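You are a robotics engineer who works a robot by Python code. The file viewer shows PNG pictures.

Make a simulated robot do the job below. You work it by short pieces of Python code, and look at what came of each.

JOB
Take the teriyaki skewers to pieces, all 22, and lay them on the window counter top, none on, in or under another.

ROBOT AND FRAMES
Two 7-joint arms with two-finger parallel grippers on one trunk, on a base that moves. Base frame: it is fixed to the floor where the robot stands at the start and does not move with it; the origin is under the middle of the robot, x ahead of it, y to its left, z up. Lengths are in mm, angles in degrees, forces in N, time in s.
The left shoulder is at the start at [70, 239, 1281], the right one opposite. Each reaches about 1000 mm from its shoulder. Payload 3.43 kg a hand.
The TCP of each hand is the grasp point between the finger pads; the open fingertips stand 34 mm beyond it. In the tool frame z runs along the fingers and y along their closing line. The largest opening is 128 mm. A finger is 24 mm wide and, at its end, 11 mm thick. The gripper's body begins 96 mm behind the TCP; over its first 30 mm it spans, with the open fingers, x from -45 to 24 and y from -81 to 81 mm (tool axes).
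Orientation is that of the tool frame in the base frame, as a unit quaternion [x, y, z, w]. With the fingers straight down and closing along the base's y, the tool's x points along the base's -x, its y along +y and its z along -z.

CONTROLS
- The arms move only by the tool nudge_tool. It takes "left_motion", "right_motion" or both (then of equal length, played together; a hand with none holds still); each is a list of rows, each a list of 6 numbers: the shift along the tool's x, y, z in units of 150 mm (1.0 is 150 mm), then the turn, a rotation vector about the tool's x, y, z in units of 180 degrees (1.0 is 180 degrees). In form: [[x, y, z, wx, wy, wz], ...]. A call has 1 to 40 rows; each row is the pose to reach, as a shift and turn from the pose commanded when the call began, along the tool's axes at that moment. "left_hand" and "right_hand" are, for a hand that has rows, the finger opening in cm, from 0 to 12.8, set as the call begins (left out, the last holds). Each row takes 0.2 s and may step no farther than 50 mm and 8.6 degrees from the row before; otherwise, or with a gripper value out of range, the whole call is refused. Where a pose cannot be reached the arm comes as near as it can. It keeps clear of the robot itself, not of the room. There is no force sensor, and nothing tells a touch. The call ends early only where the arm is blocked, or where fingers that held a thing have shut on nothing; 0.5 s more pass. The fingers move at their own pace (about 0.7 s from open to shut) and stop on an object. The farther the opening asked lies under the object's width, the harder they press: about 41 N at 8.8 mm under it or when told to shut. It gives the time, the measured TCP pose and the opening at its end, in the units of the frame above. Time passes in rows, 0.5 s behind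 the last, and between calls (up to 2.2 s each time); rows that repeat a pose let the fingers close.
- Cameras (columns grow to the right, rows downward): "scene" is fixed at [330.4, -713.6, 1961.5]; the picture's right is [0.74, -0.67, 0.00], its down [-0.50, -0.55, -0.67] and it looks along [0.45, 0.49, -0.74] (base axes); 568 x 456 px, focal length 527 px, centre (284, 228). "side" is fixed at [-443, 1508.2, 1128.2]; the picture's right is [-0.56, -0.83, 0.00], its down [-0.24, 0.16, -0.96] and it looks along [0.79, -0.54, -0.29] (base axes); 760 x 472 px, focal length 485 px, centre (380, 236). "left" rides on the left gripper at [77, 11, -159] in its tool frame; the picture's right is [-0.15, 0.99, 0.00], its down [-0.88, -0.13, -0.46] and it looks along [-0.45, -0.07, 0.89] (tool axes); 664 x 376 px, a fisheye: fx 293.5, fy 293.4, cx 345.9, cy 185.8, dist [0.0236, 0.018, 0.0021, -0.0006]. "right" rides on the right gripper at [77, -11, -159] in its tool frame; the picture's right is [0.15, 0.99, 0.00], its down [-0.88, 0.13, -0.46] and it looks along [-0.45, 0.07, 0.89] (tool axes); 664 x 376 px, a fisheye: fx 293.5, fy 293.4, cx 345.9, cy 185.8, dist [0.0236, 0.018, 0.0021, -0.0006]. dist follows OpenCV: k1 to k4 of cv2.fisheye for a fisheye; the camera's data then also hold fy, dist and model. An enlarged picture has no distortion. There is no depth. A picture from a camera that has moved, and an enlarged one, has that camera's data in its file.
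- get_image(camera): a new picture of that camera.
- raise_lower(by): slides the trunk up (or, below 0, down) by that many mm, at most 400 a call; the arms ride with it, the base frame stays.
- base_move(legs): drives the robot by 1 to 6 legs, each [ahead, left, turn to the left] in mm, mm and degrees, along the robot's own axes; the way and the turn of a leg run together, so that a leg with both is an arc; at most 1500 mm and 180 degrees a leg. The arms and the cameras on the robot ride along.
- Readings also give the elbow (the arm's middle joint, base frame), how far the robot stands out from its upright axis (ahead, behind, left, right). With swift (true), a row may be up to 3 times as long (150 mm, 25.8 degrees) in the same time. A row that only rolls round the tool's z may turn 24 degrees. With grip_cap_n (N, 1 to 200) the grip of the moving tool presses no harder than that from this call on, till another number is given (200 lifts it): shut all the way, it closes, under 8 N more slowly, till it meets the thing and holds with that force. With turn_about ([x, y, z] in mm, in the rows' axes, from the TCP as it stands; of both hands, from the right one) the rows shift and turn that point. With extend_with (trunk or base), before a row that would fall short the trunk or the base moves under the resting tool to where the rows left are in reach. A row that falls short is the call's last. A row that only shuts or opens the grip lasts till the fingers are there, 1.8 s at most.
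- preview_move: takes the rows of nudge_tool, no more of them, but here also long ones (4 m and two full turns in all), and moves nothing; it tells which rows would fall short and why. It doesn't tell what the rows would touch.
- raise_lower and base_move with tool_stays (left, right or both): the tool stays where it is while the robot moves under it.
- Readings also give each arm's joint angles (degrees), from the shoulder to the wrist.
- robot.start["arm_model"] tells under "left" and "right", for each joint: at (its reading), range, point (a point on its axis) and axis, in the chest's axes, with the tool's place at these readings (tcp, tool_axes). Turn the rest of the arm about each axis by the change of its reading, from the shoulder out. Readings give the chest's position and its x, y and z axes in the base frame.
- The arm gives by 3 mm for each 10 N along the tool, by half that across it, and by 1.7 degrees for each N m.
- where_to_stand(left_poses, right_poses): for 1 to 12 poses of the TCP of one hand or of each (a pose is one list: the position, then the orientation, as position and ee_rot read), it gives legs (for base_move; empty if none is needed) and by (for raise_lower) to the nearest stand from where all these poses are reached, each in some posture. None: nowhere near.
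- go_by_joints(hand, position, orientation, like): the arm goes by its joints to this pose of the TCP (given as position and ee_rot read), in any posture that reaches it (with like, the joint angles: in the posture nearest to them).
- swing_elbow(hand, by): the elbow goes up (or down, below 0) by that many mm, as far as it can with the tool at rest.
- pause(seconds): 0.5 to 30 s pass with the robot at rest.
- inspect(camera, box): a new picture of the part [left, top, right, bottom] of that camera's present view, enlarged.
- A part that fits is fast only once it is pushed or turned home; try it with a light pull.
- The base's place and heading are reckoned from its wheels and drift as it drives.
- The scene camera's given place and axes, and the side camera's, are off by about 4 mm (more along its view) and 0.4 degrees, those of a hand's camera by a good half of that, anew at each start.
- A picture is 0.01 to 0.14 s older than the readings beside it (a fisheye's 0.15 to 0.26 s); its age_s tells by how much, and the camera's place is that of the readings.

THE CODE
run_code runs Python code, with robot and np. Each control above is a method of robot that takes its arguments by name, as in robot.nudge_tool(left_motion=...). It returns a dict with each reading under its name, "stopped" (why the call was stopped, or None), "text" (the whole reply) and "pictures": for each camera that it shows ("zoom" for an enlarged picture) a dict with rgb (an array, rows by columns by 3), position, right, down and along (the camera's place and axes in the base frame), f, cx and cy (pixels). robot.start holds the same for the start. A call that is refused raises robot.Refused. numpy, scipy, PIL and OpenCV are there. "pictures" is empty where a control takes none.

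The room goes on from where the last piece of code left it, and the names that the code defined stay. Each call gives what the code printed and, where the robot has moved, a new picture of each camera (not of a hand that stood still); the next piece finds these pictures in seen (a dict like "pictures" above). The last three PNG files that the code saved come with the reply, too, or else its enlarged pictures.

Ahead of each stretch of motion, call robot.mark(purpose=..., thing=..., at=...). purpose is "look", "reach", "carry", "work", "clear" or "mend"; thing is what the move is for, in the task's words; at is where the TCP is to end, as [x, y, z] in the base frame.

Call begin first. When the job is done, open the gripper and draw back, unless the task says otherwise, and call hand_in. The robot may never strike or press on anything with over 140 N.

Request:
begin()

```text
The code runs in /workdir/runs/start0.
clock: 0.0
left_position: [664.4, 329.0, 1195.1]
left_ee_rot: [-0.001, 1.0, 0.001, -0.001]
left_finger_gap: 128.1
left_joint angles: [102.9, 44.6, -87.2, 83.9, -82.1, 102.6, -139.5]
left_elbow: [390.9, 514.6, 1358.4]
right_position: [462.8, -240.9, 1200.6]
right_ee_rot: [0.0, 1.0, 0.0, -0.001]
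right_finger_gap: 127.9
right_joint angles: [88.0, 47.0, -58.4, 125.1, -72.9, 115.1, -98.4]
right_elbow: [382.1, -532.6, 1287.1]
trunk travel left (down, up): [-761.0, 179.0]
robot x, y, heading: [-0.6, 0.8, 0.1]
stands out: [720.0, 299.0, 592.0, 616.0]
chest position: [5.5, 0.9, 1280.5]
chest axes: [[1.0, 0.0, -0.0042], [0.0, 1.0, -0.0001], [0.0042, 0.0001, 1.0]]
at 0 s; pictures: scene, right, left, side
```

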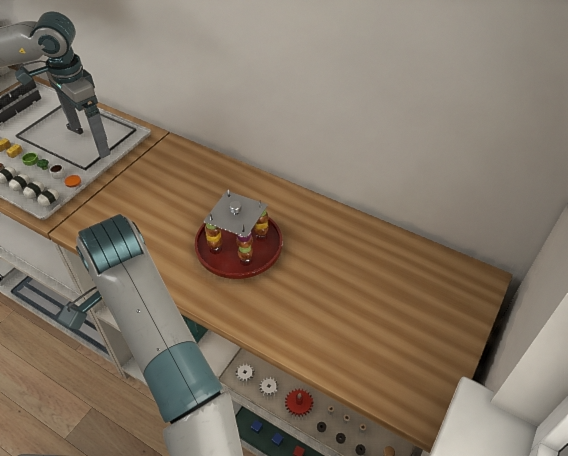

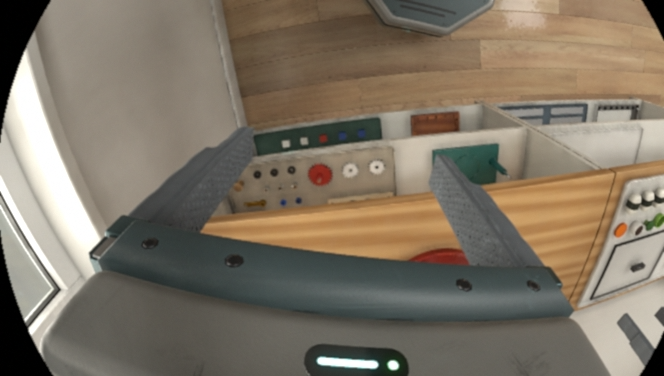

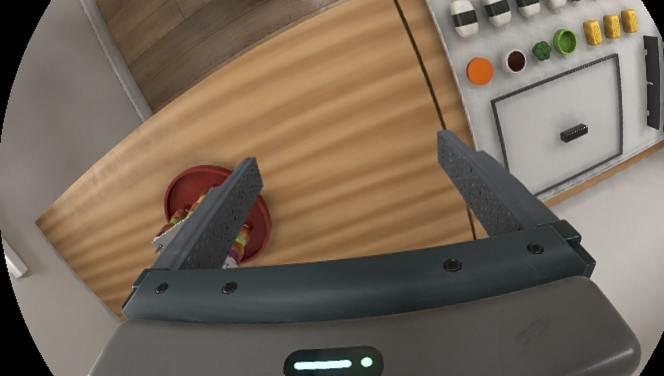

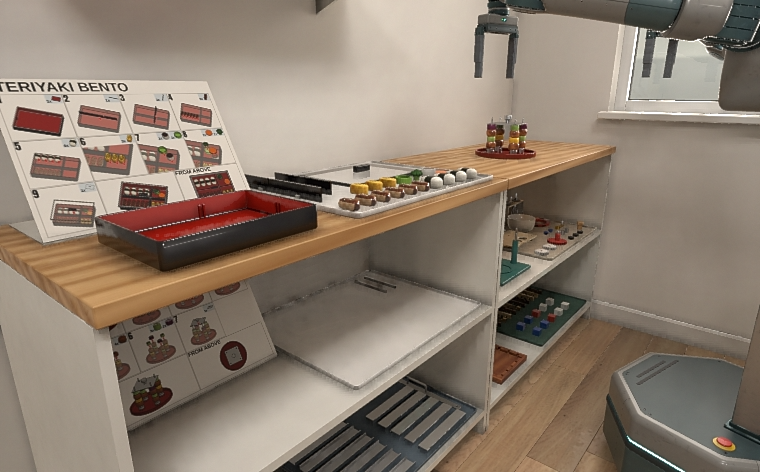

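```python
import os, json
from PIL import Image
print(robot.start.keys())
print(robot.start['arm_model'])
def zoom(cam,box,name=None):
    r=robot.inspect(camera=cam,box=box)
    p=r['pictures']['zoom']
    if name: Image.fromarray(p['rgb']).save(name)
    return p
z1=zoom('scene',[190,185,290,285],'z1.png')
z2=zoom('side',[465,100,545,170],'z2.png')
z3=zoom('side',[105,270,285,430],'z3.png')
for z in (z1,z2,z3): print({k:(v if k!='rgb' else v.shape) for k,v in z.items()})
```

```text
dict_keys(['stopped', 'text', 'clock', 'left_position', 'left_ee_rot', 'left_finger_gap', 'left_joint angles', 'left_elbow', 'right_position', 'right_ee_rot', 'right_finger_gap', 'right_joint angles', 'right_elbow', 'trunk travel left (down, up)', 'robot x, y, heading', 'stands out', 'chest position', 'chest axes', 'pictures', 'arm_model'])
{'left': {'at': [102.9, 44.56, -87.15, 83.89, -82.07, 102.6, -139.5], 'range': [[-66.0, 170.0], [-23.0, 147.0], [-147.0, 147.0], [2.0, 144.0], [-164.0, 164.0], [-115.0, 115.0], [-172.0, 172.0]], 'point': [[64.6, 163.1, 0.7], [64.6, 239.3, 0.7], [153.8, 329.4, 21.5], [383.8, 516.6, 76.9], [483.8, 473.7, 105.5], [653.5, 328.8, 156.7], [653.9, 328.8, 101.7]], 'axis': [[0.0, -1.0, -0.0001], [-0.2273, -0.0001, 0.9738], [-0.6939, -0.7016, -0.1621], [0.261, -0.0353, -0.9647], [-0.7412, 0.633, -0.2237], [0.6486, 0.7611, 0.0047], [-0.0074, 0.0001, 1.0]], 'slides': [False, False, False, False, False, False, False], 'tcp': [655.2, 328.8, -79.3], 'tool_axes': [[-1.0, -0.0012, -0.0074], [-0.0012, 1.0, -0.0001], [0.0074, -0.0001, -1.0]]}, 'right': {'at': [87.99, 46.99, -58.36, 125.13, -72.87, 115.11, -98.44], 'range': [[-66.0, 170.0], [-23.0, 147.0], [-147.0, 147.0], [2.0, 144.0], [-164.0, 164.0], [-115.0, 115.0], [-172.0, 172.0]], 'point': [[64.6, -163.5, 0.6], [64.6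, -239.6, 0.6], [152.3, -333.6, -2.1], [377.6, -533.9, 8.0], [421.7, -446.1, 62.7], [451.5, -241.1, 160.1], [451.9, -241.1, 105.1]], 'axis': [[0.0, -1.0, -0.0001], [-0.031, 0.0001, -0.9995], [0.6818, -0.7312, -0.0212], [-0.3571, -0.358, 0.8627], [0.1299, 0.8956, 0.4254], [-0.9891, 0.1468, -0.0072], [0.0073, 0.0002, -1.0]], 'slides': [False, False, False, False, False, False, False], 'tcp': [453.2, -241.0, -75.9], 'tool_axes': [[-1.0, 0.0001, -0.0073], [0.0001, 1.0, 0.0002], [0.0073, 0.0002, -1.0]]}}
{'position': array([ 330.4, -713.6, 1961.5]), 'right': array([ 0.7383, -0.6745,  0.    ]), 'down': array([-0.5009, -0.5482, -0.6697]), 'along': array([ 0.4517,  0.4945, -0.7426]), 'f': 2401.1, 'cx': 484.6, 'cy': 196.1, 'age_s': 0.099, 'rgb': (456, 568, 3)}
{'position': array([-443. , 1508.2, 1128.2]), 'right': array([-0.5596, -0.8288,  0.    ]), 'down': array([-0.2415,  0.1631, -0.9566]), 'along': array([ 0.7928, -0.5353, -0.2914]), 'f': 3271.1, 'cx': -462.9, 'cy': 917.0, 'age_s': 0.073, 'rgb': (472, 760, 3)}
{'position': array([-443. , 1508.2, 1128.2]), 'right': array([-0.5596, -0.8288,  0.    ]), 'down': array([-0.2415,  0.1631, -0.9566]), 'along': array([ 0.7928, -0.5353, -0.2914]), 'f': 1431.1, 'cx': 925.8, 'cy': -100.3, 'age_s': 0.073, 'rgb': (472, 760, 3)}
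at 0 s; pictures: z1.png, z2.png, z3.png
```

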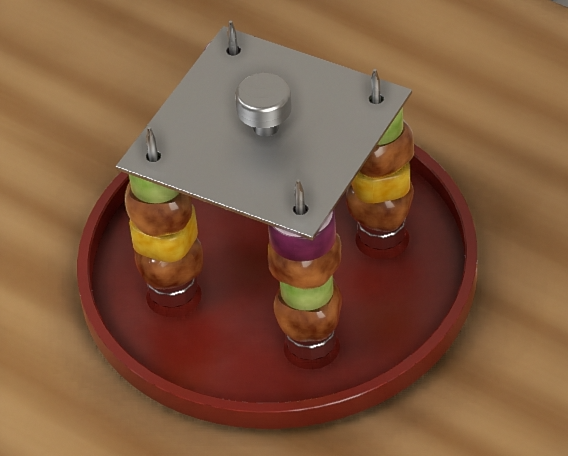

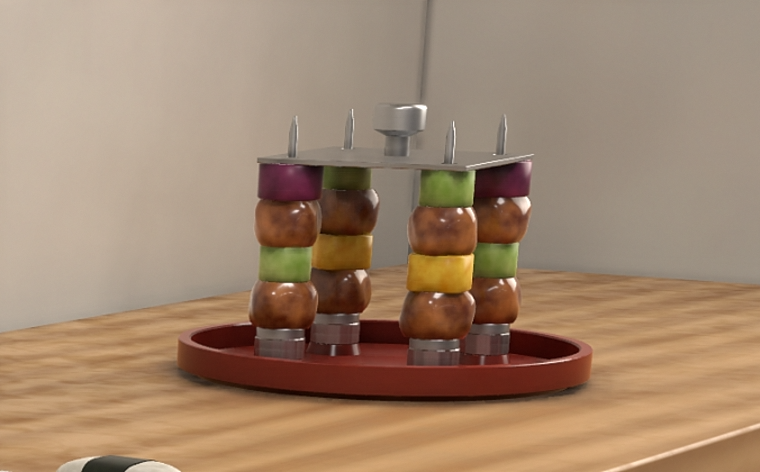

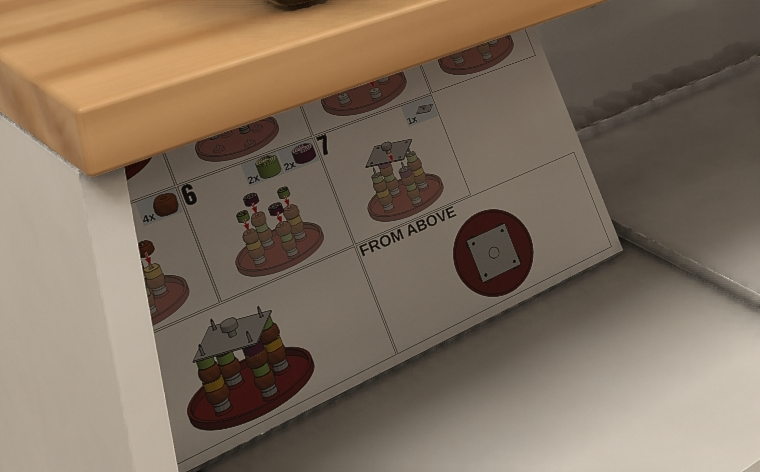

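```python
z1=zoom('side',[480,110,535,165],'z1.png')
z2=zoom('side',[140,280,240,350],'z2.png')
z3=zoom('left',[140,150,290,280],'z3.png')
for z in (z1,z2,z3): print({k:(v if k!='rgb' else v.shape) for k,v in z.items()})
print({k:{kk:(v if kk!='rgb' else v.shape) for kk,v in p.items()} for k,p in robot.start['pictures'].items()})
```

```text
{'position': array([-443. , 1508.2, 1128.2]), 'right': array([-0.5596, -0.8288,  0.    ]), 'down': array([-0.2415,  0.1631, -0.9566]), 'along': array([ 0.7928, -0.5353, -0.2914]), 'f': 4163.2, 'cx': -714.2, 'cy': 1081.3, 'age_s': 0.073, 'rgb': (472, 760, 3)}
{'position': array([-443. , 1508.2, 1128.2]), 'right': array([-0.5596, -0.8288,  0.    ]), 'down': array([-0.2415,  0.1631, -0.9566]), 'along': array([ 0.7928, -0.5353, -0.2914]), 'f': 3271.1, 'cx': 1661.1, 'cy': -296.7, 'age_s': 0.073, 'rgb': (472, 760, 3)}
{'position': array([ 589.6,  340.1, 1355.2]), 'right': array([ 1.464e-01,  9.892e-01, -2.000e-04]), 'down': array([ 0.8808, -0.1302,  0.4552]), 'along': array([ 0.4503, -0.0668, -0.8904]), 'f': 998.1, 'cx': 856.5, 'cy': 208.1, 'age_s': 0.21, 'rgb': (664, 664, 3)}
{'scene': {'position': array([ 330.4, -713.6, 1961.5]), 'right': array([ 0.7383, -0.6745,  0.    ]), 'down': array([-0.5009, -0.5482, -0.6697]), 'along': array([ 0.4517,  0.4945, -0.7426]), 'f': 526.6, 'cx': 284.0, 'cy': 228.0, 'age_s': 0.099, 'rgb': (456, 568, 3)}, 'right': {'position': array([ 386.7, -252.2, 1360.3]), 'right': array([-1.452e-01,  9.894e-01, -1.000e-04]), 'down': array([0.8815, 0.1293, 0.4541]), 'along': array([ 0.4493,  0.0658, -0.8909]), 'f': 293.5, 'cx': 345.9, 'cy': 185.8, 'fy': 293.4, 'dist': array([ 0.0236,  0.018 ,  0.0021, -0.0006]), 'model': 'fisheye', 'age_s': 0.241, 'rgb': (376, 664, 3)}, 'left': {'position': array([ 589.6,  340.1, 1355.2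]), 'right': array([ 1.464e-01,  9.892e-01, -2.000e-04]), 'down': array([ 0.8808, -0.1302,  0.4552]), 'along': array([ 0.4503, -0.0668, -0.8904]), 'f': 293.5, 'cx': 345.9, 'cy': 185.8, 'fy': 293.4, 'dist': array([ 0.0236,  0.018 ,  0.0021, -0.0006]), 'model': 'fisheye', 'age_s': 0.21, 'rgb': (376, 664, 3)}, 'side': {'position': array([-443. , 1508.2, 1128.2]), 'right': array([-0.5596, -0.8288,  0.    ]), 'down': array([-0.2415,  0.1631, -0.9566]), 'along': array([ 0.7928, -0.5353, -0.2914]), 'f': 485.1, 'cx': 380.0, 'cy': 236.0, 'age_s': 0.073, 'rgb': (472, 760, 3)}}
at 0 s; pictures: z1.png, z2.png, z3.png
```

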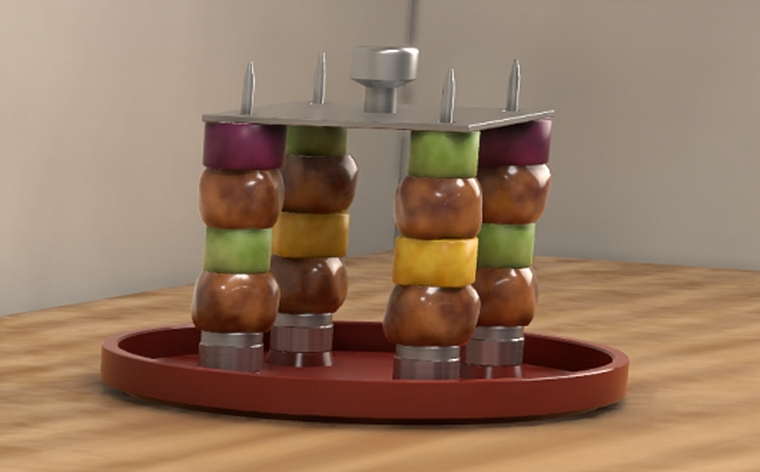

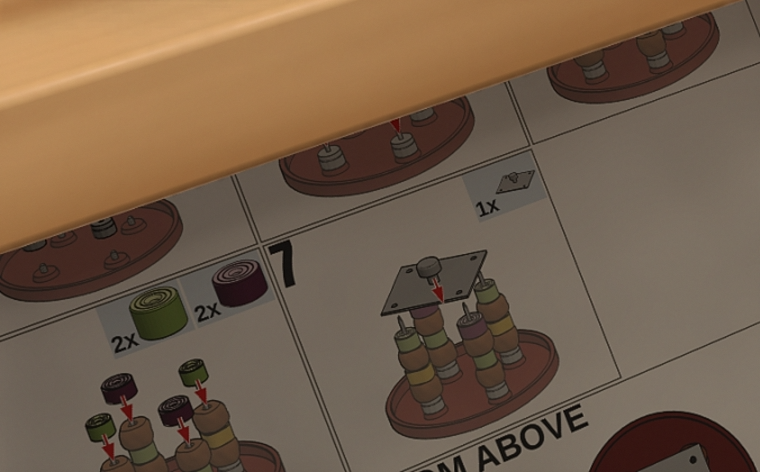

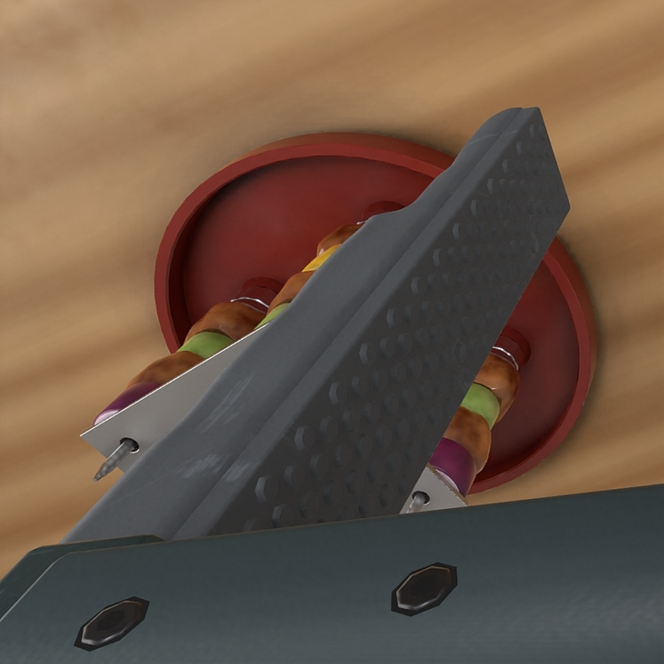

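```python
import cv2
def bright(p,name,g=0.5,s=1):
    a=(255*(p['rgb']/255.)**g).astype(np.uint8)
    im=Image.fromarray(a)
    if s!=1: im=im.resize((int(im.width*s),int(im.height*s)),Image.LANCZOS)
    im.save(name)
za=zoom('side',[130,300,180,330]); bright(za,'z1.png')
zs=zoom('side',[472,110,542,165]); bright(zs,'z2.png',0.9,2)
zc=zoom('scene',[190,185,290,281]); bright(zc,'z3.png',0.8,2)
for z in (zs,zc): print({k:(v if k!='rgb' else v.shape) for k,v in z.items()})
```

```text
{'position': array([-443. , 1508.2, 1128.2]), 'right': array([-0.5596, -0.8288,  0.    ]), 'down': array([-0.2415,  0.1631, -0.9566]), 'along': array([ 0.7928, -0.5353, -0.2914]), 'f': 4163.2, 'cx': -709.9, 'cy': 1081.3, 'age_s': 0.073, 'rgb': (472, 760, 3)}
{'position': array([ 330.4, -713.6, 1961.5]), 'right': array([ 0.7383, -0.6745,  0.    ]), 'down': array([-0.5009, -0.5482, -0.6697]), 'along': array([ 0.4517,  0.4945, -0.7426]), 'f': 2501.1, 'cx': 493.0, 'cy': 204.2, 'age_s': 0.099, 'rgb': (456, 568, 3)}
at 0 s; pictures: z1.png, z2.png, z3.png
```

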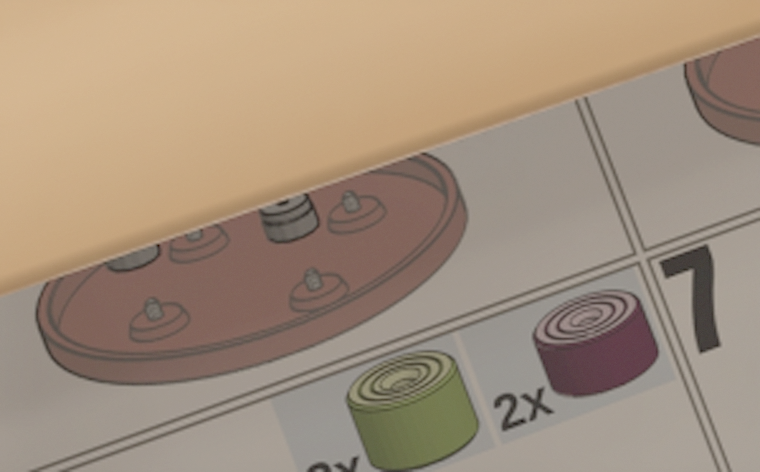

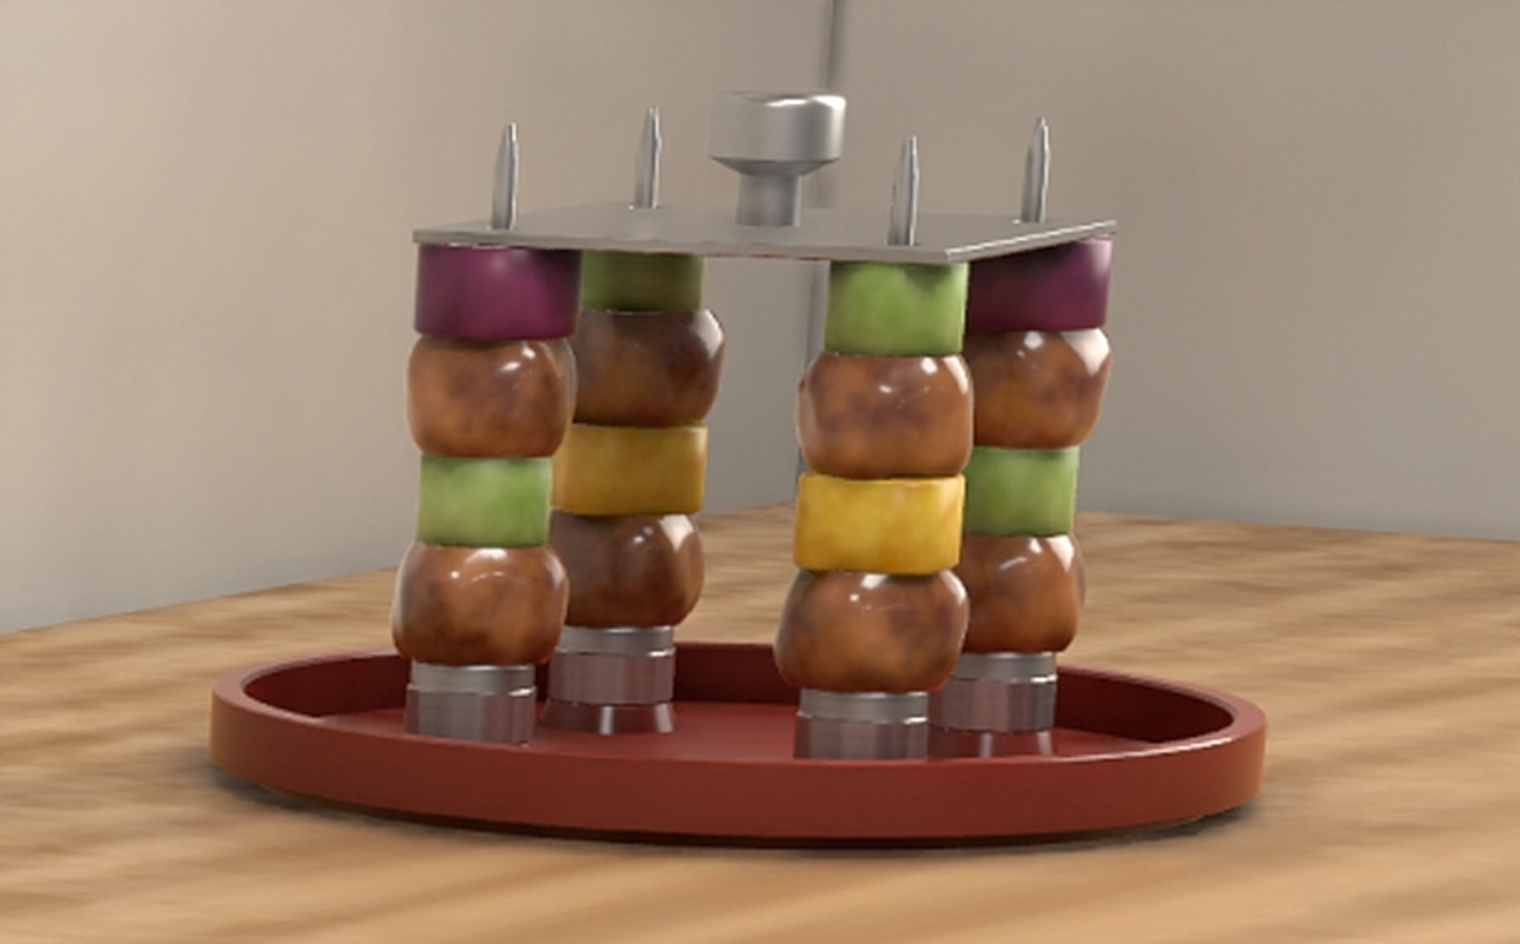

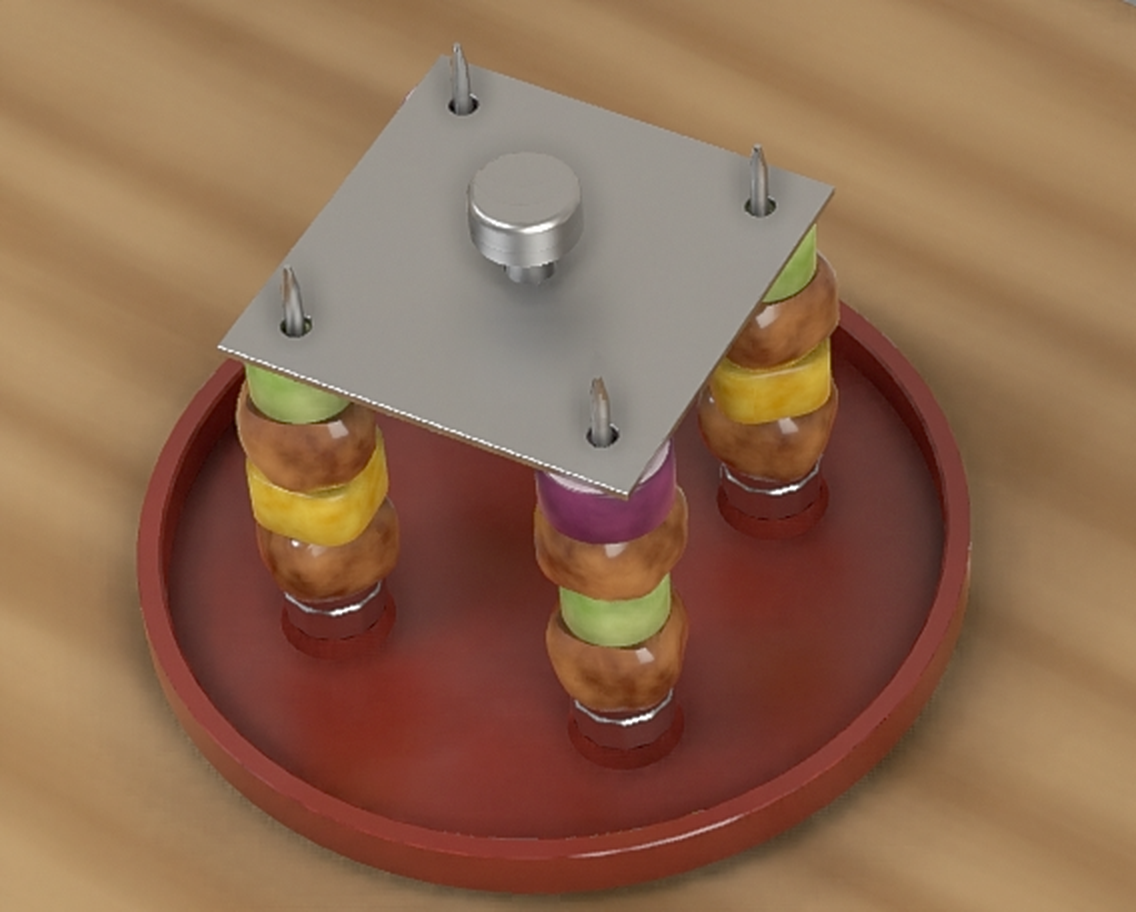

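```python
from scipy.spatial.transform import Rotation as Rot, Slerp
def ray(p,u,v):
    if p.get('model')=='fisheye':
        K=np.array([[p['f'],0,p['cx']],[0,p['fy'],p['cy']],[0,0,1]])
        x,y=cv2.fisheye.undistortPoints(np.array([[[u,v]]],float),K,np.array(p['dist']))[0,0]
    else:
        x=(u-p['cx'])/p['f']; y=(v-p['cy'])/p['f']
    d=np.array(p['along'])+x*np.array(p['right'])+y*np.array(p['down'])
    return np.array(p['position'],float),d/np.linalg.norm(d)
def tri(*rs):
    A=np.zeros((3,3));b=np.zeros(3)
    for o,d in rs:
        M=np.eye(3)-np.outer(d,d);A+=M;b+=M@o
    x=np.linalg.solve(A,b)
    return x,[float(np.linalg.norm(np.cross(x-o,d))) for o,d in rs]
def onz(r,z):
    o,d=r; return o+d*(z-o[2])/d[2]
def proj(p,X):
    X=np.atleast_2d(np.array(X,float))-p['position']
    c=np.stack([X@p['right'],X@p['down'],X@p['along']],1)
    if p.get('model')=='fisheye':
        K=np.array([[p['f'],0,p['cx']],[0,p['fy'],p['cy']],[0,0,1]])
        return cv2.fisheye.distortPoints((c[:,:2]/c[:,2:])[None],K,np.array(p['dist']))[0]
    return np.stack([p['cx']+p['f']*c[:,0]/c[:,2],p['cy']+p['f']*c[:,1]/c[:,2]],1)
np.set_printoptions(precision=1,suppress=True)
pts={'A':((458,43),(513,123)),'B':((757,146),(654,107)),'C':((599,378),(1043,117)),'D':((288,267),(912,135)),
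'Ah':((462,104),(504,227)),'Bh':((760,206),(647,207)),'Ch':((602,434),(1033,222)),'Dh':((296,326),(902,244)),
'knob':((525,189),(779,95)),'cA':((443,55),(414,231)),'cC':((628,493),(1116,221)),'cD':((219,346),(947,252))}
T0={}
for k,(a,b) in pts.items():
    x,e=tri(ray(zc,a[0]/2,a[1]/2),ray(zs,b[0]/2,b[1]/2)); T0[k]=x; print(k,x,np.array(e))
zl0=z3
print('C tip',tri(ray(zc,599/2,378/2),ray(zs,1043/2,117/2),ray(zl0,96,479)))
print('C corner',tri(ray(zc,628/2,493/2),ray(zs,1116/2,221/2),ray(zl0,80,435)))
# heights along D
def hgt(p,u,v,xy):
    o,d=ray(p,u,v); t=(np.array(xy)-o[:2])@d[:2]/(d[:2]@d[:2]); return (o+t*d)
for v,u in [(244,902),(354,893),(477,884),(572,877),(692,866),(722,863)]:
    print(hgt(zs,u/2,v/2,T0['D'][:2]+np.array([-.6,.8])*11))
print('B')
for v,u in [(310,640),(425,632),(513,626),(627,613),(653,612),(705,610),(733,608)]:
    print(hgt(zs,u/2,v/2,T0['B'][:2]+np.array([-.6,.8])*11))
sc=robot.start['pictures']['scene'];sd=robot.start['pictures']['side']
print(tri(ray(sc,431,450),ray(sd,615,146)))
for uv in [(431,450),(512,274),(169,132),(48,235)]:
    print(onz(ray(sc,*uv),870))
```

```text
A [ 882.2  101.7 1025.1] [2.2 2.2]
B [ 917.    18.7 1024.2] [1.9 1.9]
C [ 834.   -16.6 1024.1] [1.1 1.1]
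D [ 798.9   67.2 1024.7] [1.3 1.3]
Ah [ 881.8  102.3 1002.5] [1.8 1.8]
Bh [ 917.    18.6 1001.8] [1.7 1.7]
Ch [ 834.   -15.7 1001.5] [1.5 1.5]
Dh [ 798.9   67.6 1001.9] [1.3 1.3]
knob [ 858.5   43.  1030. ] [1.7 1.7]
cA [ 890.3  121.4 1001.9] [1.8 1.8]
cC [ 826.6  -35.1 1001.2] [1.1 1.1]
cD [ 779.8   75.6 1001.6] [1.4 1.4]
C tip (array([ 834.2,  -20. , 1027.1]), [2.142959138076553, 4.054661996461384, 4.1411203196849184])
C corner (array([ 826.5,  -38.9, 1004.5]), [2.324807222987566, 4.571874307395207, 4.6660382315570725])
[ 791.3   75.  1001.7]
[791.3  75.1 978.6]
[791.2  75.  952.6]
[791.1  74.9 932.3]
[791.3  75.1 906.5]
[791.4  75.2 900.1]
B
[908.6  25.8 978.2]
[908.6  25.8 952.3]
[908.5  25.8 932.4]
[909.4  26.5 906.3]
[909.2  26.4 900.3]
[909.   26.1 888.4]
[909.   26.1 881.9]
(array([ 807.3, -632.4,  874.9]), [3.4432558805188984, 3.4432558805188154])
[ 806.  -633.6  870. ]
[1321.8 -503.   870. ]
[1002.   591.1  870. ]
[496.2 433.1 870. ]
at 0 s; pictures: none, as the robot has not moved
```

```python
q1=zoom('scene',[400,390,480,456],'z1.png')
q2=zoom('side',[585,100,665,165],'z2.png')
q3=zoom('side',[475,160,545,205],'z3.png')
rp=robot.start['pictures']['right'];lp=robot.start['pictures']['left']
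for uv in [(385,24),(447,35),(494,5)]:
    print([onz(ray(rp,*uv),z) for z in (30,150,280)])
print('cab front',[onz(ray(rp,*uv),z) for uv,z in (((250,125),60),((482,102),60))])
```

```text
[array([ 259.4, -100.9,   30. ]), array([ 270.9, -114.5,  150. ]), array([ 283.3, -129.3,  280. ])]
[array([247.3, 181.6,  30. ]), array([259.9, 142.5, 150. ]), array([273.5, 100.1, 280. ])]
[array([ 47.2, 378.1,  30. ]), array([ 77.8, 321.2, 150. ]), array([111. , 259.6, 280. ])]
cab front [array([ 790.8, -648.1,   60. ]), array([510. , 414.7,  60. ])]
at 0 s; pictures: z1.png, z2.png, z3.png
```

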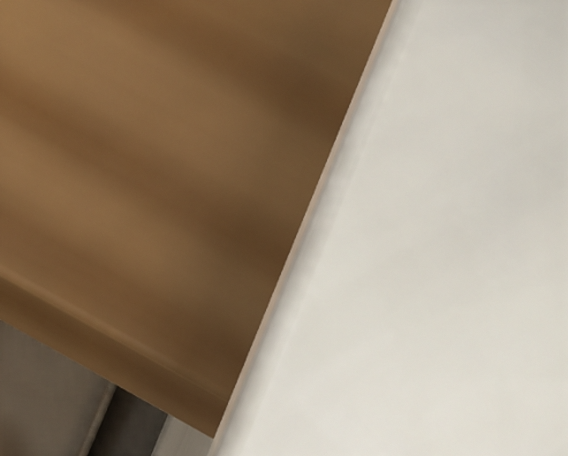

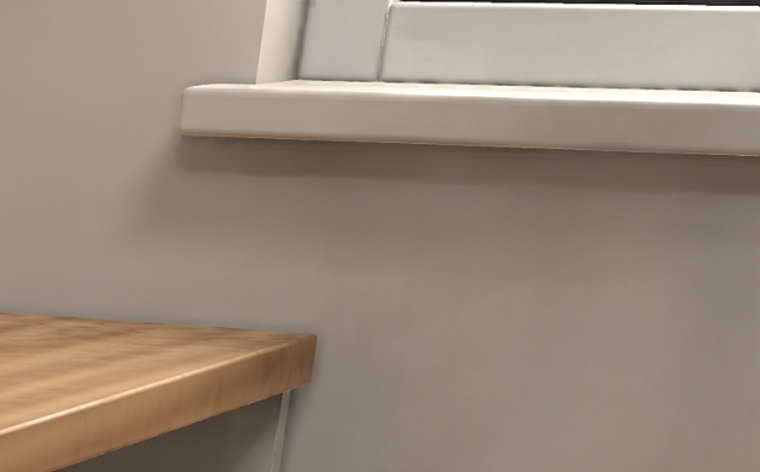

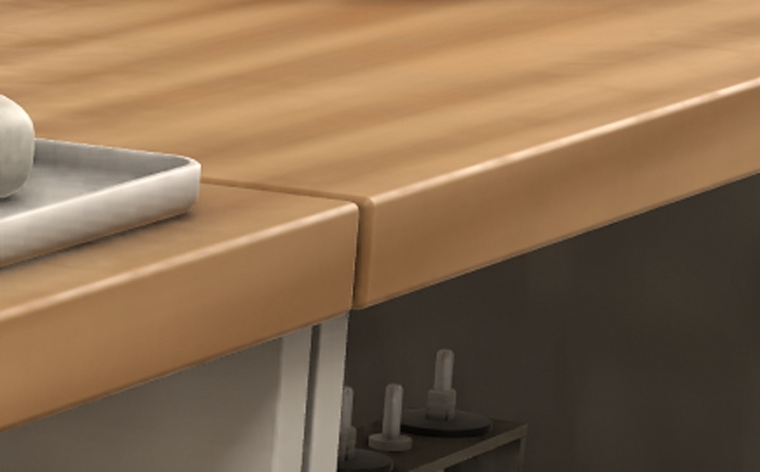

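```python
q4=zoom('scene',[20,205,100,270],'z1.png')
q5=zoom('right',[380,150,640,320],'z2.png')
```

```text
at 0 s; pictures: z1.png, z2.png
```

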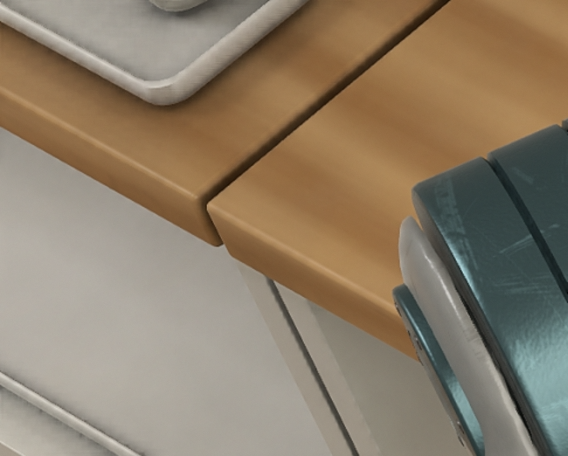

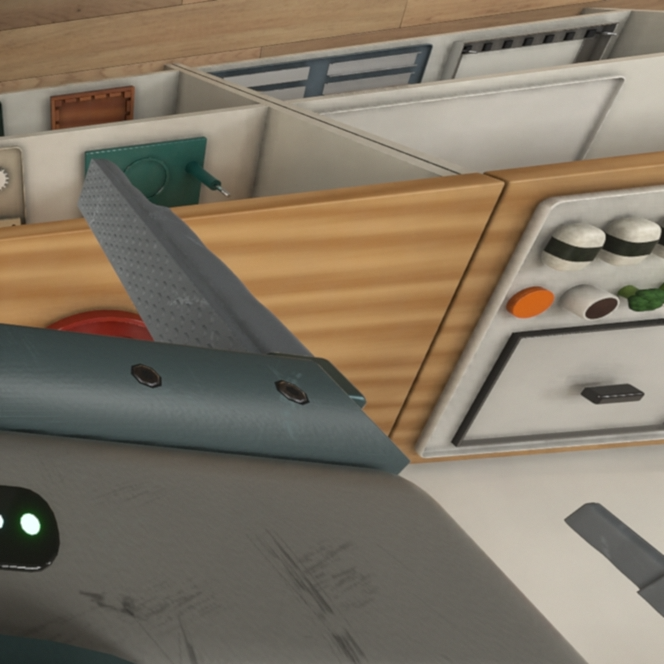

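```python
c0,e=tri(ray(q4,208,204),ray(q3,368,199));print(c0,e)
print(tri(ray(q4,208,204),ray(q3,368,199),ray(q5,503,182)))
zt=c0[2]
c1=onz(ray(q1,228,397),zt);print(c1)
d=c1-c0;print(np.degrees(np.arctan2(d[0],-d[1])))
# sill
print(tri(ray(sc,463,378),ray(q2,184,88)))
# platter rim fit
def circ(P):
    P=np.array(P)[:,:2];A=np.c_[2*P,np.ones(len(P))];s=np.linalg.lstsq(A,(P**2).sum(1),rcond=None)[0]
    r=np.sqrt(s[2]+s[0]**2+s[1]**2);return s[:2],r,np.linalg.norm(P-s[:2],axis=1)-r
print(circ([onz(ray(zc,u/2,v/2),892) for u,v in [(138,560),(970,520),(590,857),(843,300),(230,358),(770,806),(260,760)]]))
ctr=np.mean([T0[k] for k in 'ABCD'],0)
for v in (757,836):print(hgt(zs,740/2,v/2,ctr[:2]+np.array([-.664,.748])*112))
print(robot.where_to_stand(left_poses=[[917,18,950,0,1,0,0],[834,-16,1080,0,1,0,0],[620,330,910,0,1,0,0]])['text'])
```

```text
[498.3 424.8 878.2] [0.649090163841012, 0.6490901638407484]
(array([500.6, 422.3, 877.4]), [3.3685149149263953, 0.6147560949158606, 3.3935932611235566])
[ 807.8 -632.4  878.2]
16.316280629669247
(array([ 895.8, -602.9, 1022.5]), [1.9491083402783627, 1.949108340278593])
(array([862.6,  47.7]), np.float64(116.94759655833843), array([ 1. , -1. ,  1.3, -0.2,  0.7,  1.2, -3.1]))
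[781.5 124.6 897.1]
[780.6 123.8 880.3]
legs: [[300.0, -75.0, 0.0]]
by: 0.0
at 0 s; pictures: scene, side
```

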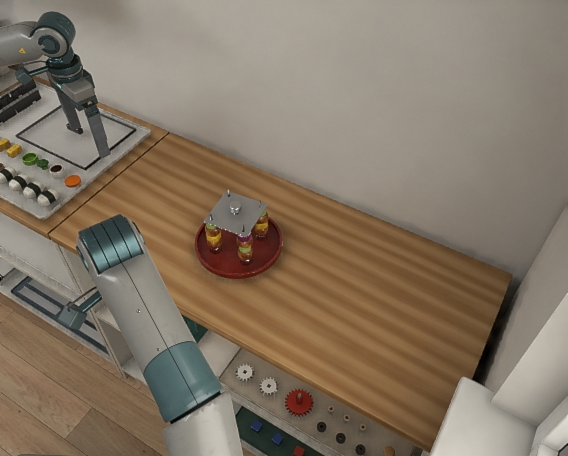

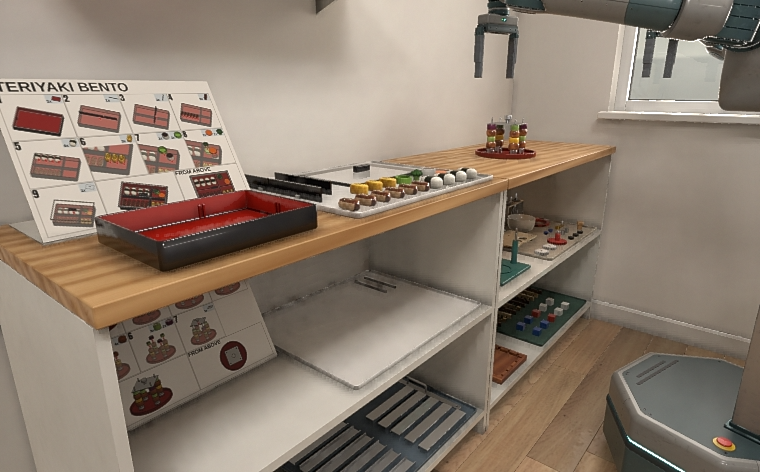

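```python
w1=zoom('side',[280,0,380,60],'z1.png')
w2=zoom('scene',[0,0,250,200],'z2.png')
TH=16.3
N=np.array([np.cos(np.radians(TH)),np.sin(np.radians(TH)),0]);Tt=np.array([-N[1],N[0],0])
o,d=ray(sd,317,12); p=o+d*(1128-o@N)/(d@N); print(p,p@Tt)
for n in (800,900,1000):
  for z in (1450,1550,1650):
    print(n,z,[proj(sc,n*N+t*Tt+[0,0,z])[0] for t in (200,0,-300)],proj(sd,n*N+200*Tt+[0,0,z])[0])
```

```text
[ 942.8  794.7 1341.4] 498.1696131070086
800 1450 [array([56.1,  6.2]), array([127.3,  30.3]), array([254. ,  73.3])] [469.2 -27.8]
800 1550 [array([ 39.8, -43.7]), array([115.3, -21.3]), array([251.4,  19.2])] [471.1 -67.1]
800 1650 [array([  21. , -101.4]), array([101.3, -81.5]), array([248.3, -45.2])] [ 473.1 -108.1]
900 1450 [array([ 90.7, -11.6]), array([160.4,  10.2]), array([283.2,  48.6])] [440.1 -23. ]
900 1550 [array([ 77.6, -60.1]), array([151.4, -40. ]), array([283.1,  -4.2])] [441.3 -60.5]
900 1650 [array([  62.5, -115.6]), array([141.1, -98.1]), array([283.1, -66.3])] [442.5 -99.6]
1000 1450 [array([122. , -27.7]), array([190.2,  -7.9]), array([309.3,  26.6])] [413.2 -18.6]
1000 1550 [array([111.6, -74.8]), array([183.7, -56.7]), array([311.2, -24.8])] [413.9 -54.5]
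1000 1650 [array([  99.7, -128.4]), array([ 176.3, -112.7]), array([313.4, -84.6])] [414.5 -91.8]
at 0 s; pictures: z1.png, z2.png
```

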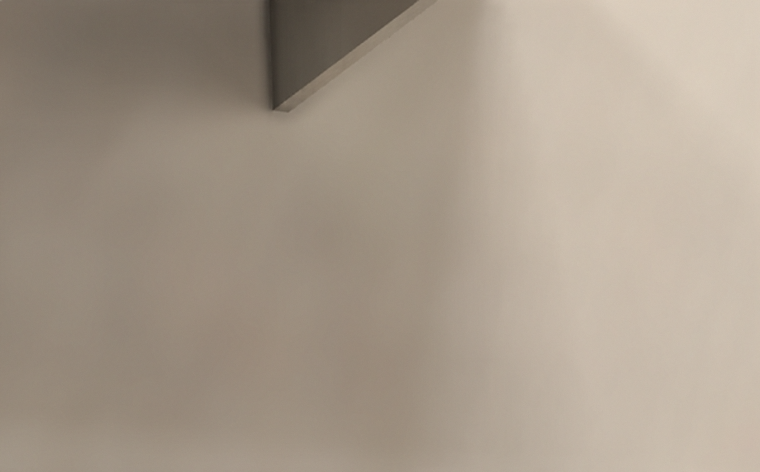

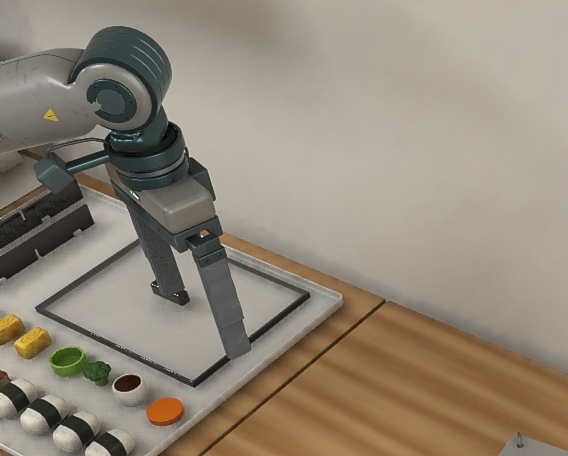

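```python
tgt=210*N-160*Tt
h=np.radians(TH/2);s=np.sin(h)/h
a=(tgt[0]*np.cos(h)+tgt[1]*np.sin(h))/s;l=(-tgt[0]*np.sin(h)+tgt[1]*np.cos(h))/s
at=tgt+664*N+329*Tt+[0,0,1195]
robot.mark(purpose='reach',thing='teriyaki skewers',at=at.tolist())
last=robot.base_move(legs=[[float(a),float(l),TH]])
print(tgt,last['text'])
```

```text
[246.5 -94.6   0. ] clock: 1.9
left_position: [805.5, 403.1, 1194.9]
left_ee_rot: [-0.137, 0.991, 0.0, -0.003]
left_finger_gap: 128.1
left_joint angles: [103.0, 44.8, -87.1, 84.3, -81.9, 102.7, -139.3]
left_elbow: [486.5, 512.0, 1355.1]
right_position: [766.0, -199.2, 1200.2]
right_ee_rot: [-0.136, 0.991, 0.001, -0.003]
right_finger_gap: 127.9
right_joint angles: [88.1, 47.0, -58.3, 125.4, -72.5, 115.1, -98.1]
right_elbow: [765.4, -502.3, 1286.9]
trunk travel left (down, up): [-761.0, 179.0]
robot x, y, heading: [253.4, -95.2, 15.8]
stands out: [723.0, 299.0, 592.0, 617.0]
chest position: [261.7, -88.9, 1280.4]
chest axes: [[0.9631, 0.2691, -0.0076], [-0.2691, 0.9631, 0.0009], [0.0075, 0.0011, 1.0]]
at 2 s; pictures: scene, right, left, side
```

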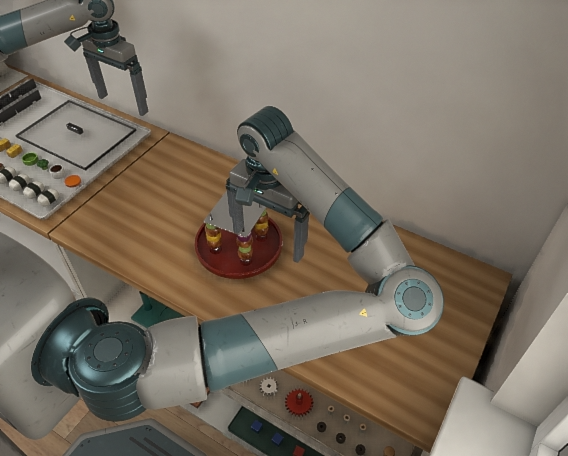

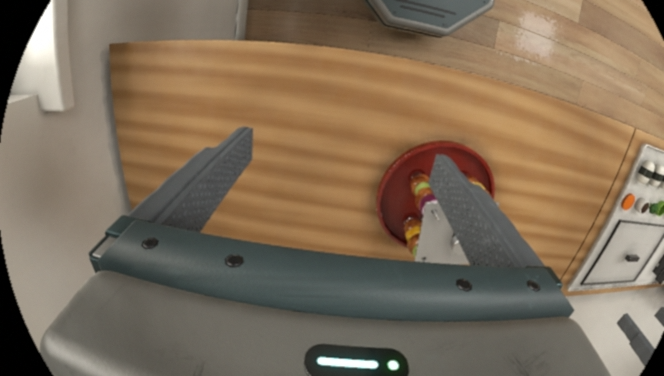

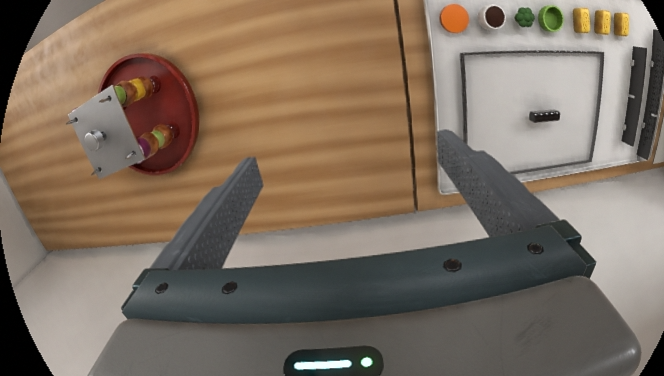

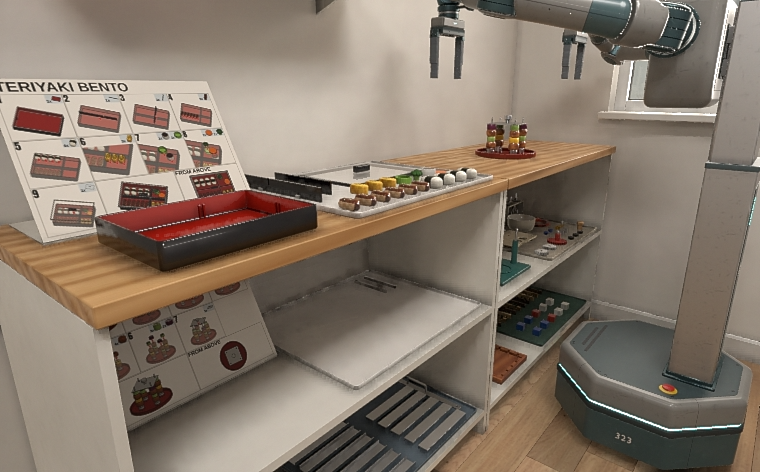

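```python
L1=zoom('left',[55,45,205,185],'z1.png')
R1=zoom('right',[370,135,500,265],'z2.png')
S1=zoom('side',[415,20,475,85],'z3.png')
for k in ['A','B','C','D','Ah','Bh','Ch','Dh','knob','cC']:
    print(k,proj(L1,T0[k])[0],proj(R1,T0[k])[0])
def pose(r,h): return np.array(r[h+'_position'],float),Rot.from_quat(r[h+'_ee_rot'])
p,R=pose(last,'left');print(last['left_ee_rot'],last['left_position'])
print(proj(S1,[p+R.apply([x,y,34]) for x in (-12,12) for y in (-64,64)]))
```

```text
A [425.7 484.8] [574.5 627.8]
B [290.5 524.9] [304.3 621.6]
C [155.4 364.9] [352.1 392.2]
D [304.9 313.1] [651.9 398.6]
Ah [457.9 471.4] [546.3 581.9]
Bh [327.4 510.3] [285.9 576.4]
Ch [207.  358.2] [332.1 354.4]
Dh [348.5 309.3] [615.8 359.8]
knob [287.2 430.8] [476.1 528. ]
cC [162.5 338.7] [291.8 313.4]
[-0.137, 0.991, 0.0, -0.003] [805.5, 403.1, 1194.9]
[[448.7 421.5]
 [291.6 416.8]
 [493.8 420.5]
 [337.9 415.7]]
at 2 s; pictures: z1.png, z2.png, z3.png
```

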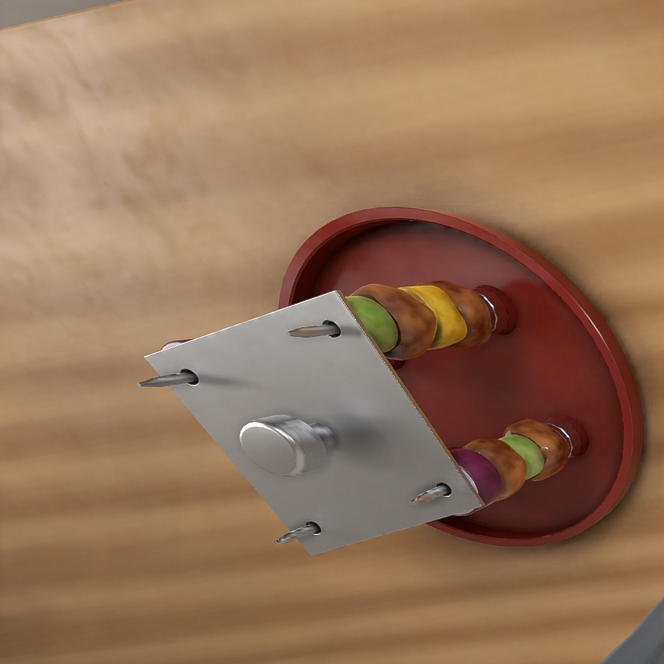

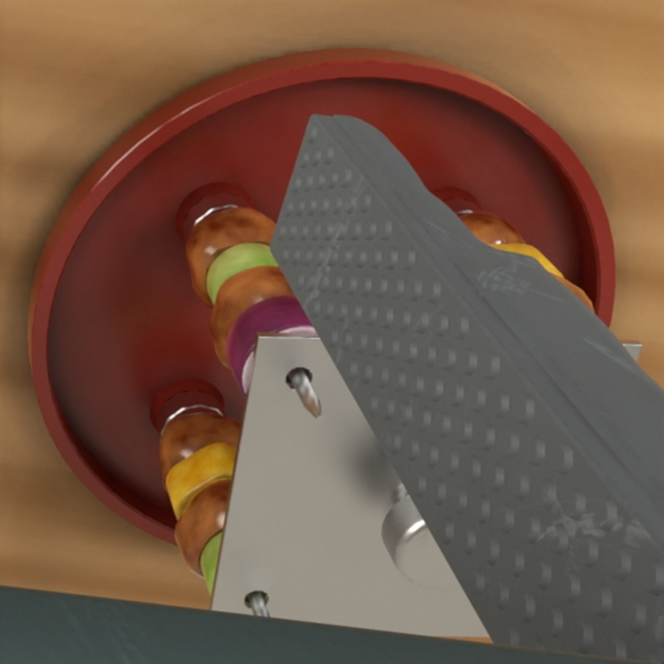

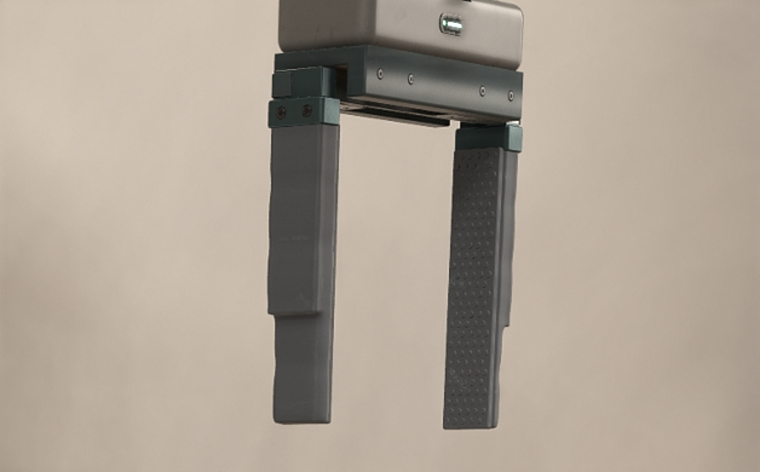

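```python
# fingertip pictures for calibrating the hand cameras (no motion)
FL1=zoom('left',[225,140,285,205]);FL2=zoom('left',[415,115,475,180]);FLpose=pose(last,'left')
FR1=zoom('right',[215,112,275,177]);FR2=zoom('right',[410,138,470,203]);FRpose=pose(last,'right')
Image.fromarray(np.hstack([FL1['rgb'],FL2['rgb']])).save('z1.png')
L1pose=pose(last,'left');R1pose=pose(last,'right')
def down(yaw): return Rot.from_euler('z',yaw,degrees=True)*Rot.from_quat([0,1,0,0])
cmd={h:pose(last,h) for h in ('left','right')}
def plan(h,wps,acc=700.,wmax=38.):
    # wps: (pos, rot or None, speed mm/s, blend radius)
    P=[cmd[h][0]];Rs=[cmd[h][1]];V=[];B=[0]
    for p,R,v,b in wps:
        P.append(np.array(p,float));Rs.append(Rs[-1] if R is None else R);V.append(v);B.append(b)
    n=len(V);Ln=[max(np.linalg.norm(P[i+1]-P[i]),1e-6) for i in range(n)];B[-1]=0
    pts=[];us=[];vs=[]
    fr=lambda i,b:min(b/Ln[i],0.5)
    for i in range(n):
        a=fr(i,B[i]);b=1-fr(i,B[i+1])
        for t in np.linspace(a,b,60,endpoint=(i==n-1)):
            pts.append(P[i]+(P[i+1]-P[i])*t);us.append(i+t);vs.append(V[i])
        if i<n-1 and B[i+1]>0:
            c=fr(i+1,B[i+1]);p0=P[i]+(P[i+1]-P[i])*b;p2=P[i+1]+(P[i+2]-P[i+1])*c
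            for t in np.linspace(0,1,40,endpoint=False):
                pts.append((1-t)**2*p0+2*t*(1-t)*P[i+1]+t*t*p2);us.append((1-t)**2*(i+b)+2*t*(1-t)*(i+1)+t*t*(i+1+c));vs.append(V[i]+(V[i+1]-V[i])*t)
    pts=np.array(pts);us=np.clip(np.array(us),0,n);vs=np.array(vs,float)
    sl=Slerp(np.arange(n+1),Rot.concatenate(Rs));RR=sl(us)
    da=np.degrees((RR[:-1].inv()*RR[1:]).magnitude())
    ds=np.maximum(np.maximum(np.linalg.norm(np.diff(pts,axis=0),axis=1),da/wmax*vs[:-1]),1e-6)
    v=vs.copy();v[0]=min(v[0],30);v[-1]=min(v[-1],20)
    for i in range(1,len(v)):v[i]=min(v[i],np.sqrt(v[i-1]**2+2*acc*ds[i-1]))
    for i in range(len(v)-2,-1,-1):v[i]=min(v[i],np.sqrt(v[i+1]**2+2*acc*ds[i]))
    t=np.r_[0,np.cumsum(2*ds/(v[1:]+v[:-1]))]
    k=max(1,int(np.ceil(t[-1]/0.2)));ts=np.linspace(0,t[-1],k+1)[1:]
    return [(np.array([np.interp(x,t,pts[:,j]) for j in range(3)]),sl(float(np.interp(x,t,us)))) for x in ts]
def rows_of(h,ps):
    p0,R0=cmd[h]
    return [np.r_[R0.inv().apply(p-p0)/150,(R0.inv()*R).as_rotvec()/np.pi].tolist() for p,R in ps]
errs={'left':[],'right':[]}
def send(h,ps,gap=None,**kw):
    global last
    a={h+'_motion':rows_of(h,ps)}
    if gap is not None:a[h+'_hand']=gap/10
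    last=robot.nudge_tool(**a,**kw)
    cmd[h]=ps[-1]
    p,R=pose(last,h);dp=p-cmd[h][0];dr=np.degrees((R*cmd[h][1].inv()).as_rotvec())
    errs[h].append((cmd[h][0],dp,dr))
    print(h,'rows',len(ps),'t',last['clock'],'pos',p,'err',dp,np.round(dr,2).tolist(),'gap',last[h+'_finger_gap'],'stop',last['stopped'])
    if last['stopped']:
        print(last['text']);cmd[h]=(p,R);raise RuntimeError('stopped')
    return last
def go(h,wps,gap=None,**kw): return send(h,plan(h,wps),gap,**kw)
def grip(h,gap,**kw): return send(h,[cmd[h]],gap,**kw)
def prev(h,wps): print(robot.preview_move(**{h+'_motion':rows_of(h,plan(h,wps))})['text'])
def mark(pu,th,at): robot.mark(purpose=pu,thing=th,at=[float(x) for x in at])
pre=np.array([860,38,1105.])
wp=[([850,110,1150],down(18),230,60),(pre,down(20),200,0)]
prev('left',wp)
mark('reach','top plate of the teriyaki skewers',[860,38,1046])
go('left',wp,gap=52)
print(last['text'])
L2=zoom('left',[235,50,465,260],'z2.png');L2pose=pose(last,'left')
```

```text
every row is in reach
left rows 10 t 5.2 pos [ 856.6   39.3 1104.3] err [-3.4  1.3 -0.7] [-0.09, -0.13, -0.19] gap 52.1 stop None
clock: 5.2
left_position: [856.6, 39.3, 1104.3]
left_ee_rot: [-0.172, 0.985, -0.001, 0.001]
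left_finger_gap: 52.1
left_joint angles: [96.5, 10.2, -89.9, 85.5, -84.1, 91.4, -100.4]
left_elbow: [651.5, 311.1, 1330.7]
right_position: [762.8, -200.2, 1199.8]
right_ee_rot: [-0.136, 0.991, 0.0, -0.001]
right_finger_gap: 127.9
right_joint angles: [88.1, 46.9, -58.4, 125.1, -72.8, 115.2, -98.3]
right_elbow: [763.6, -506.6, 1290.0]
left joints allow a turn about the tool's z of: [70.0, -300.0]
trunk travel left (down, up): [-761.0, 179.0]
robot x, y, heading: [249.9, -90.0, 15.5]
stands out: [665.0, 299.0, 346.0, 617.0]
chest position: [257.6, -91.7, 1280.2]
chest axes: [[0.9633, 0.2685, -0.0044], [-0.2685, 0.9633, 0.0011], [0.0045, 0.0001, 1.0]]
at 5 s; pictures: scene, left, side, z1.png, z2.png
```

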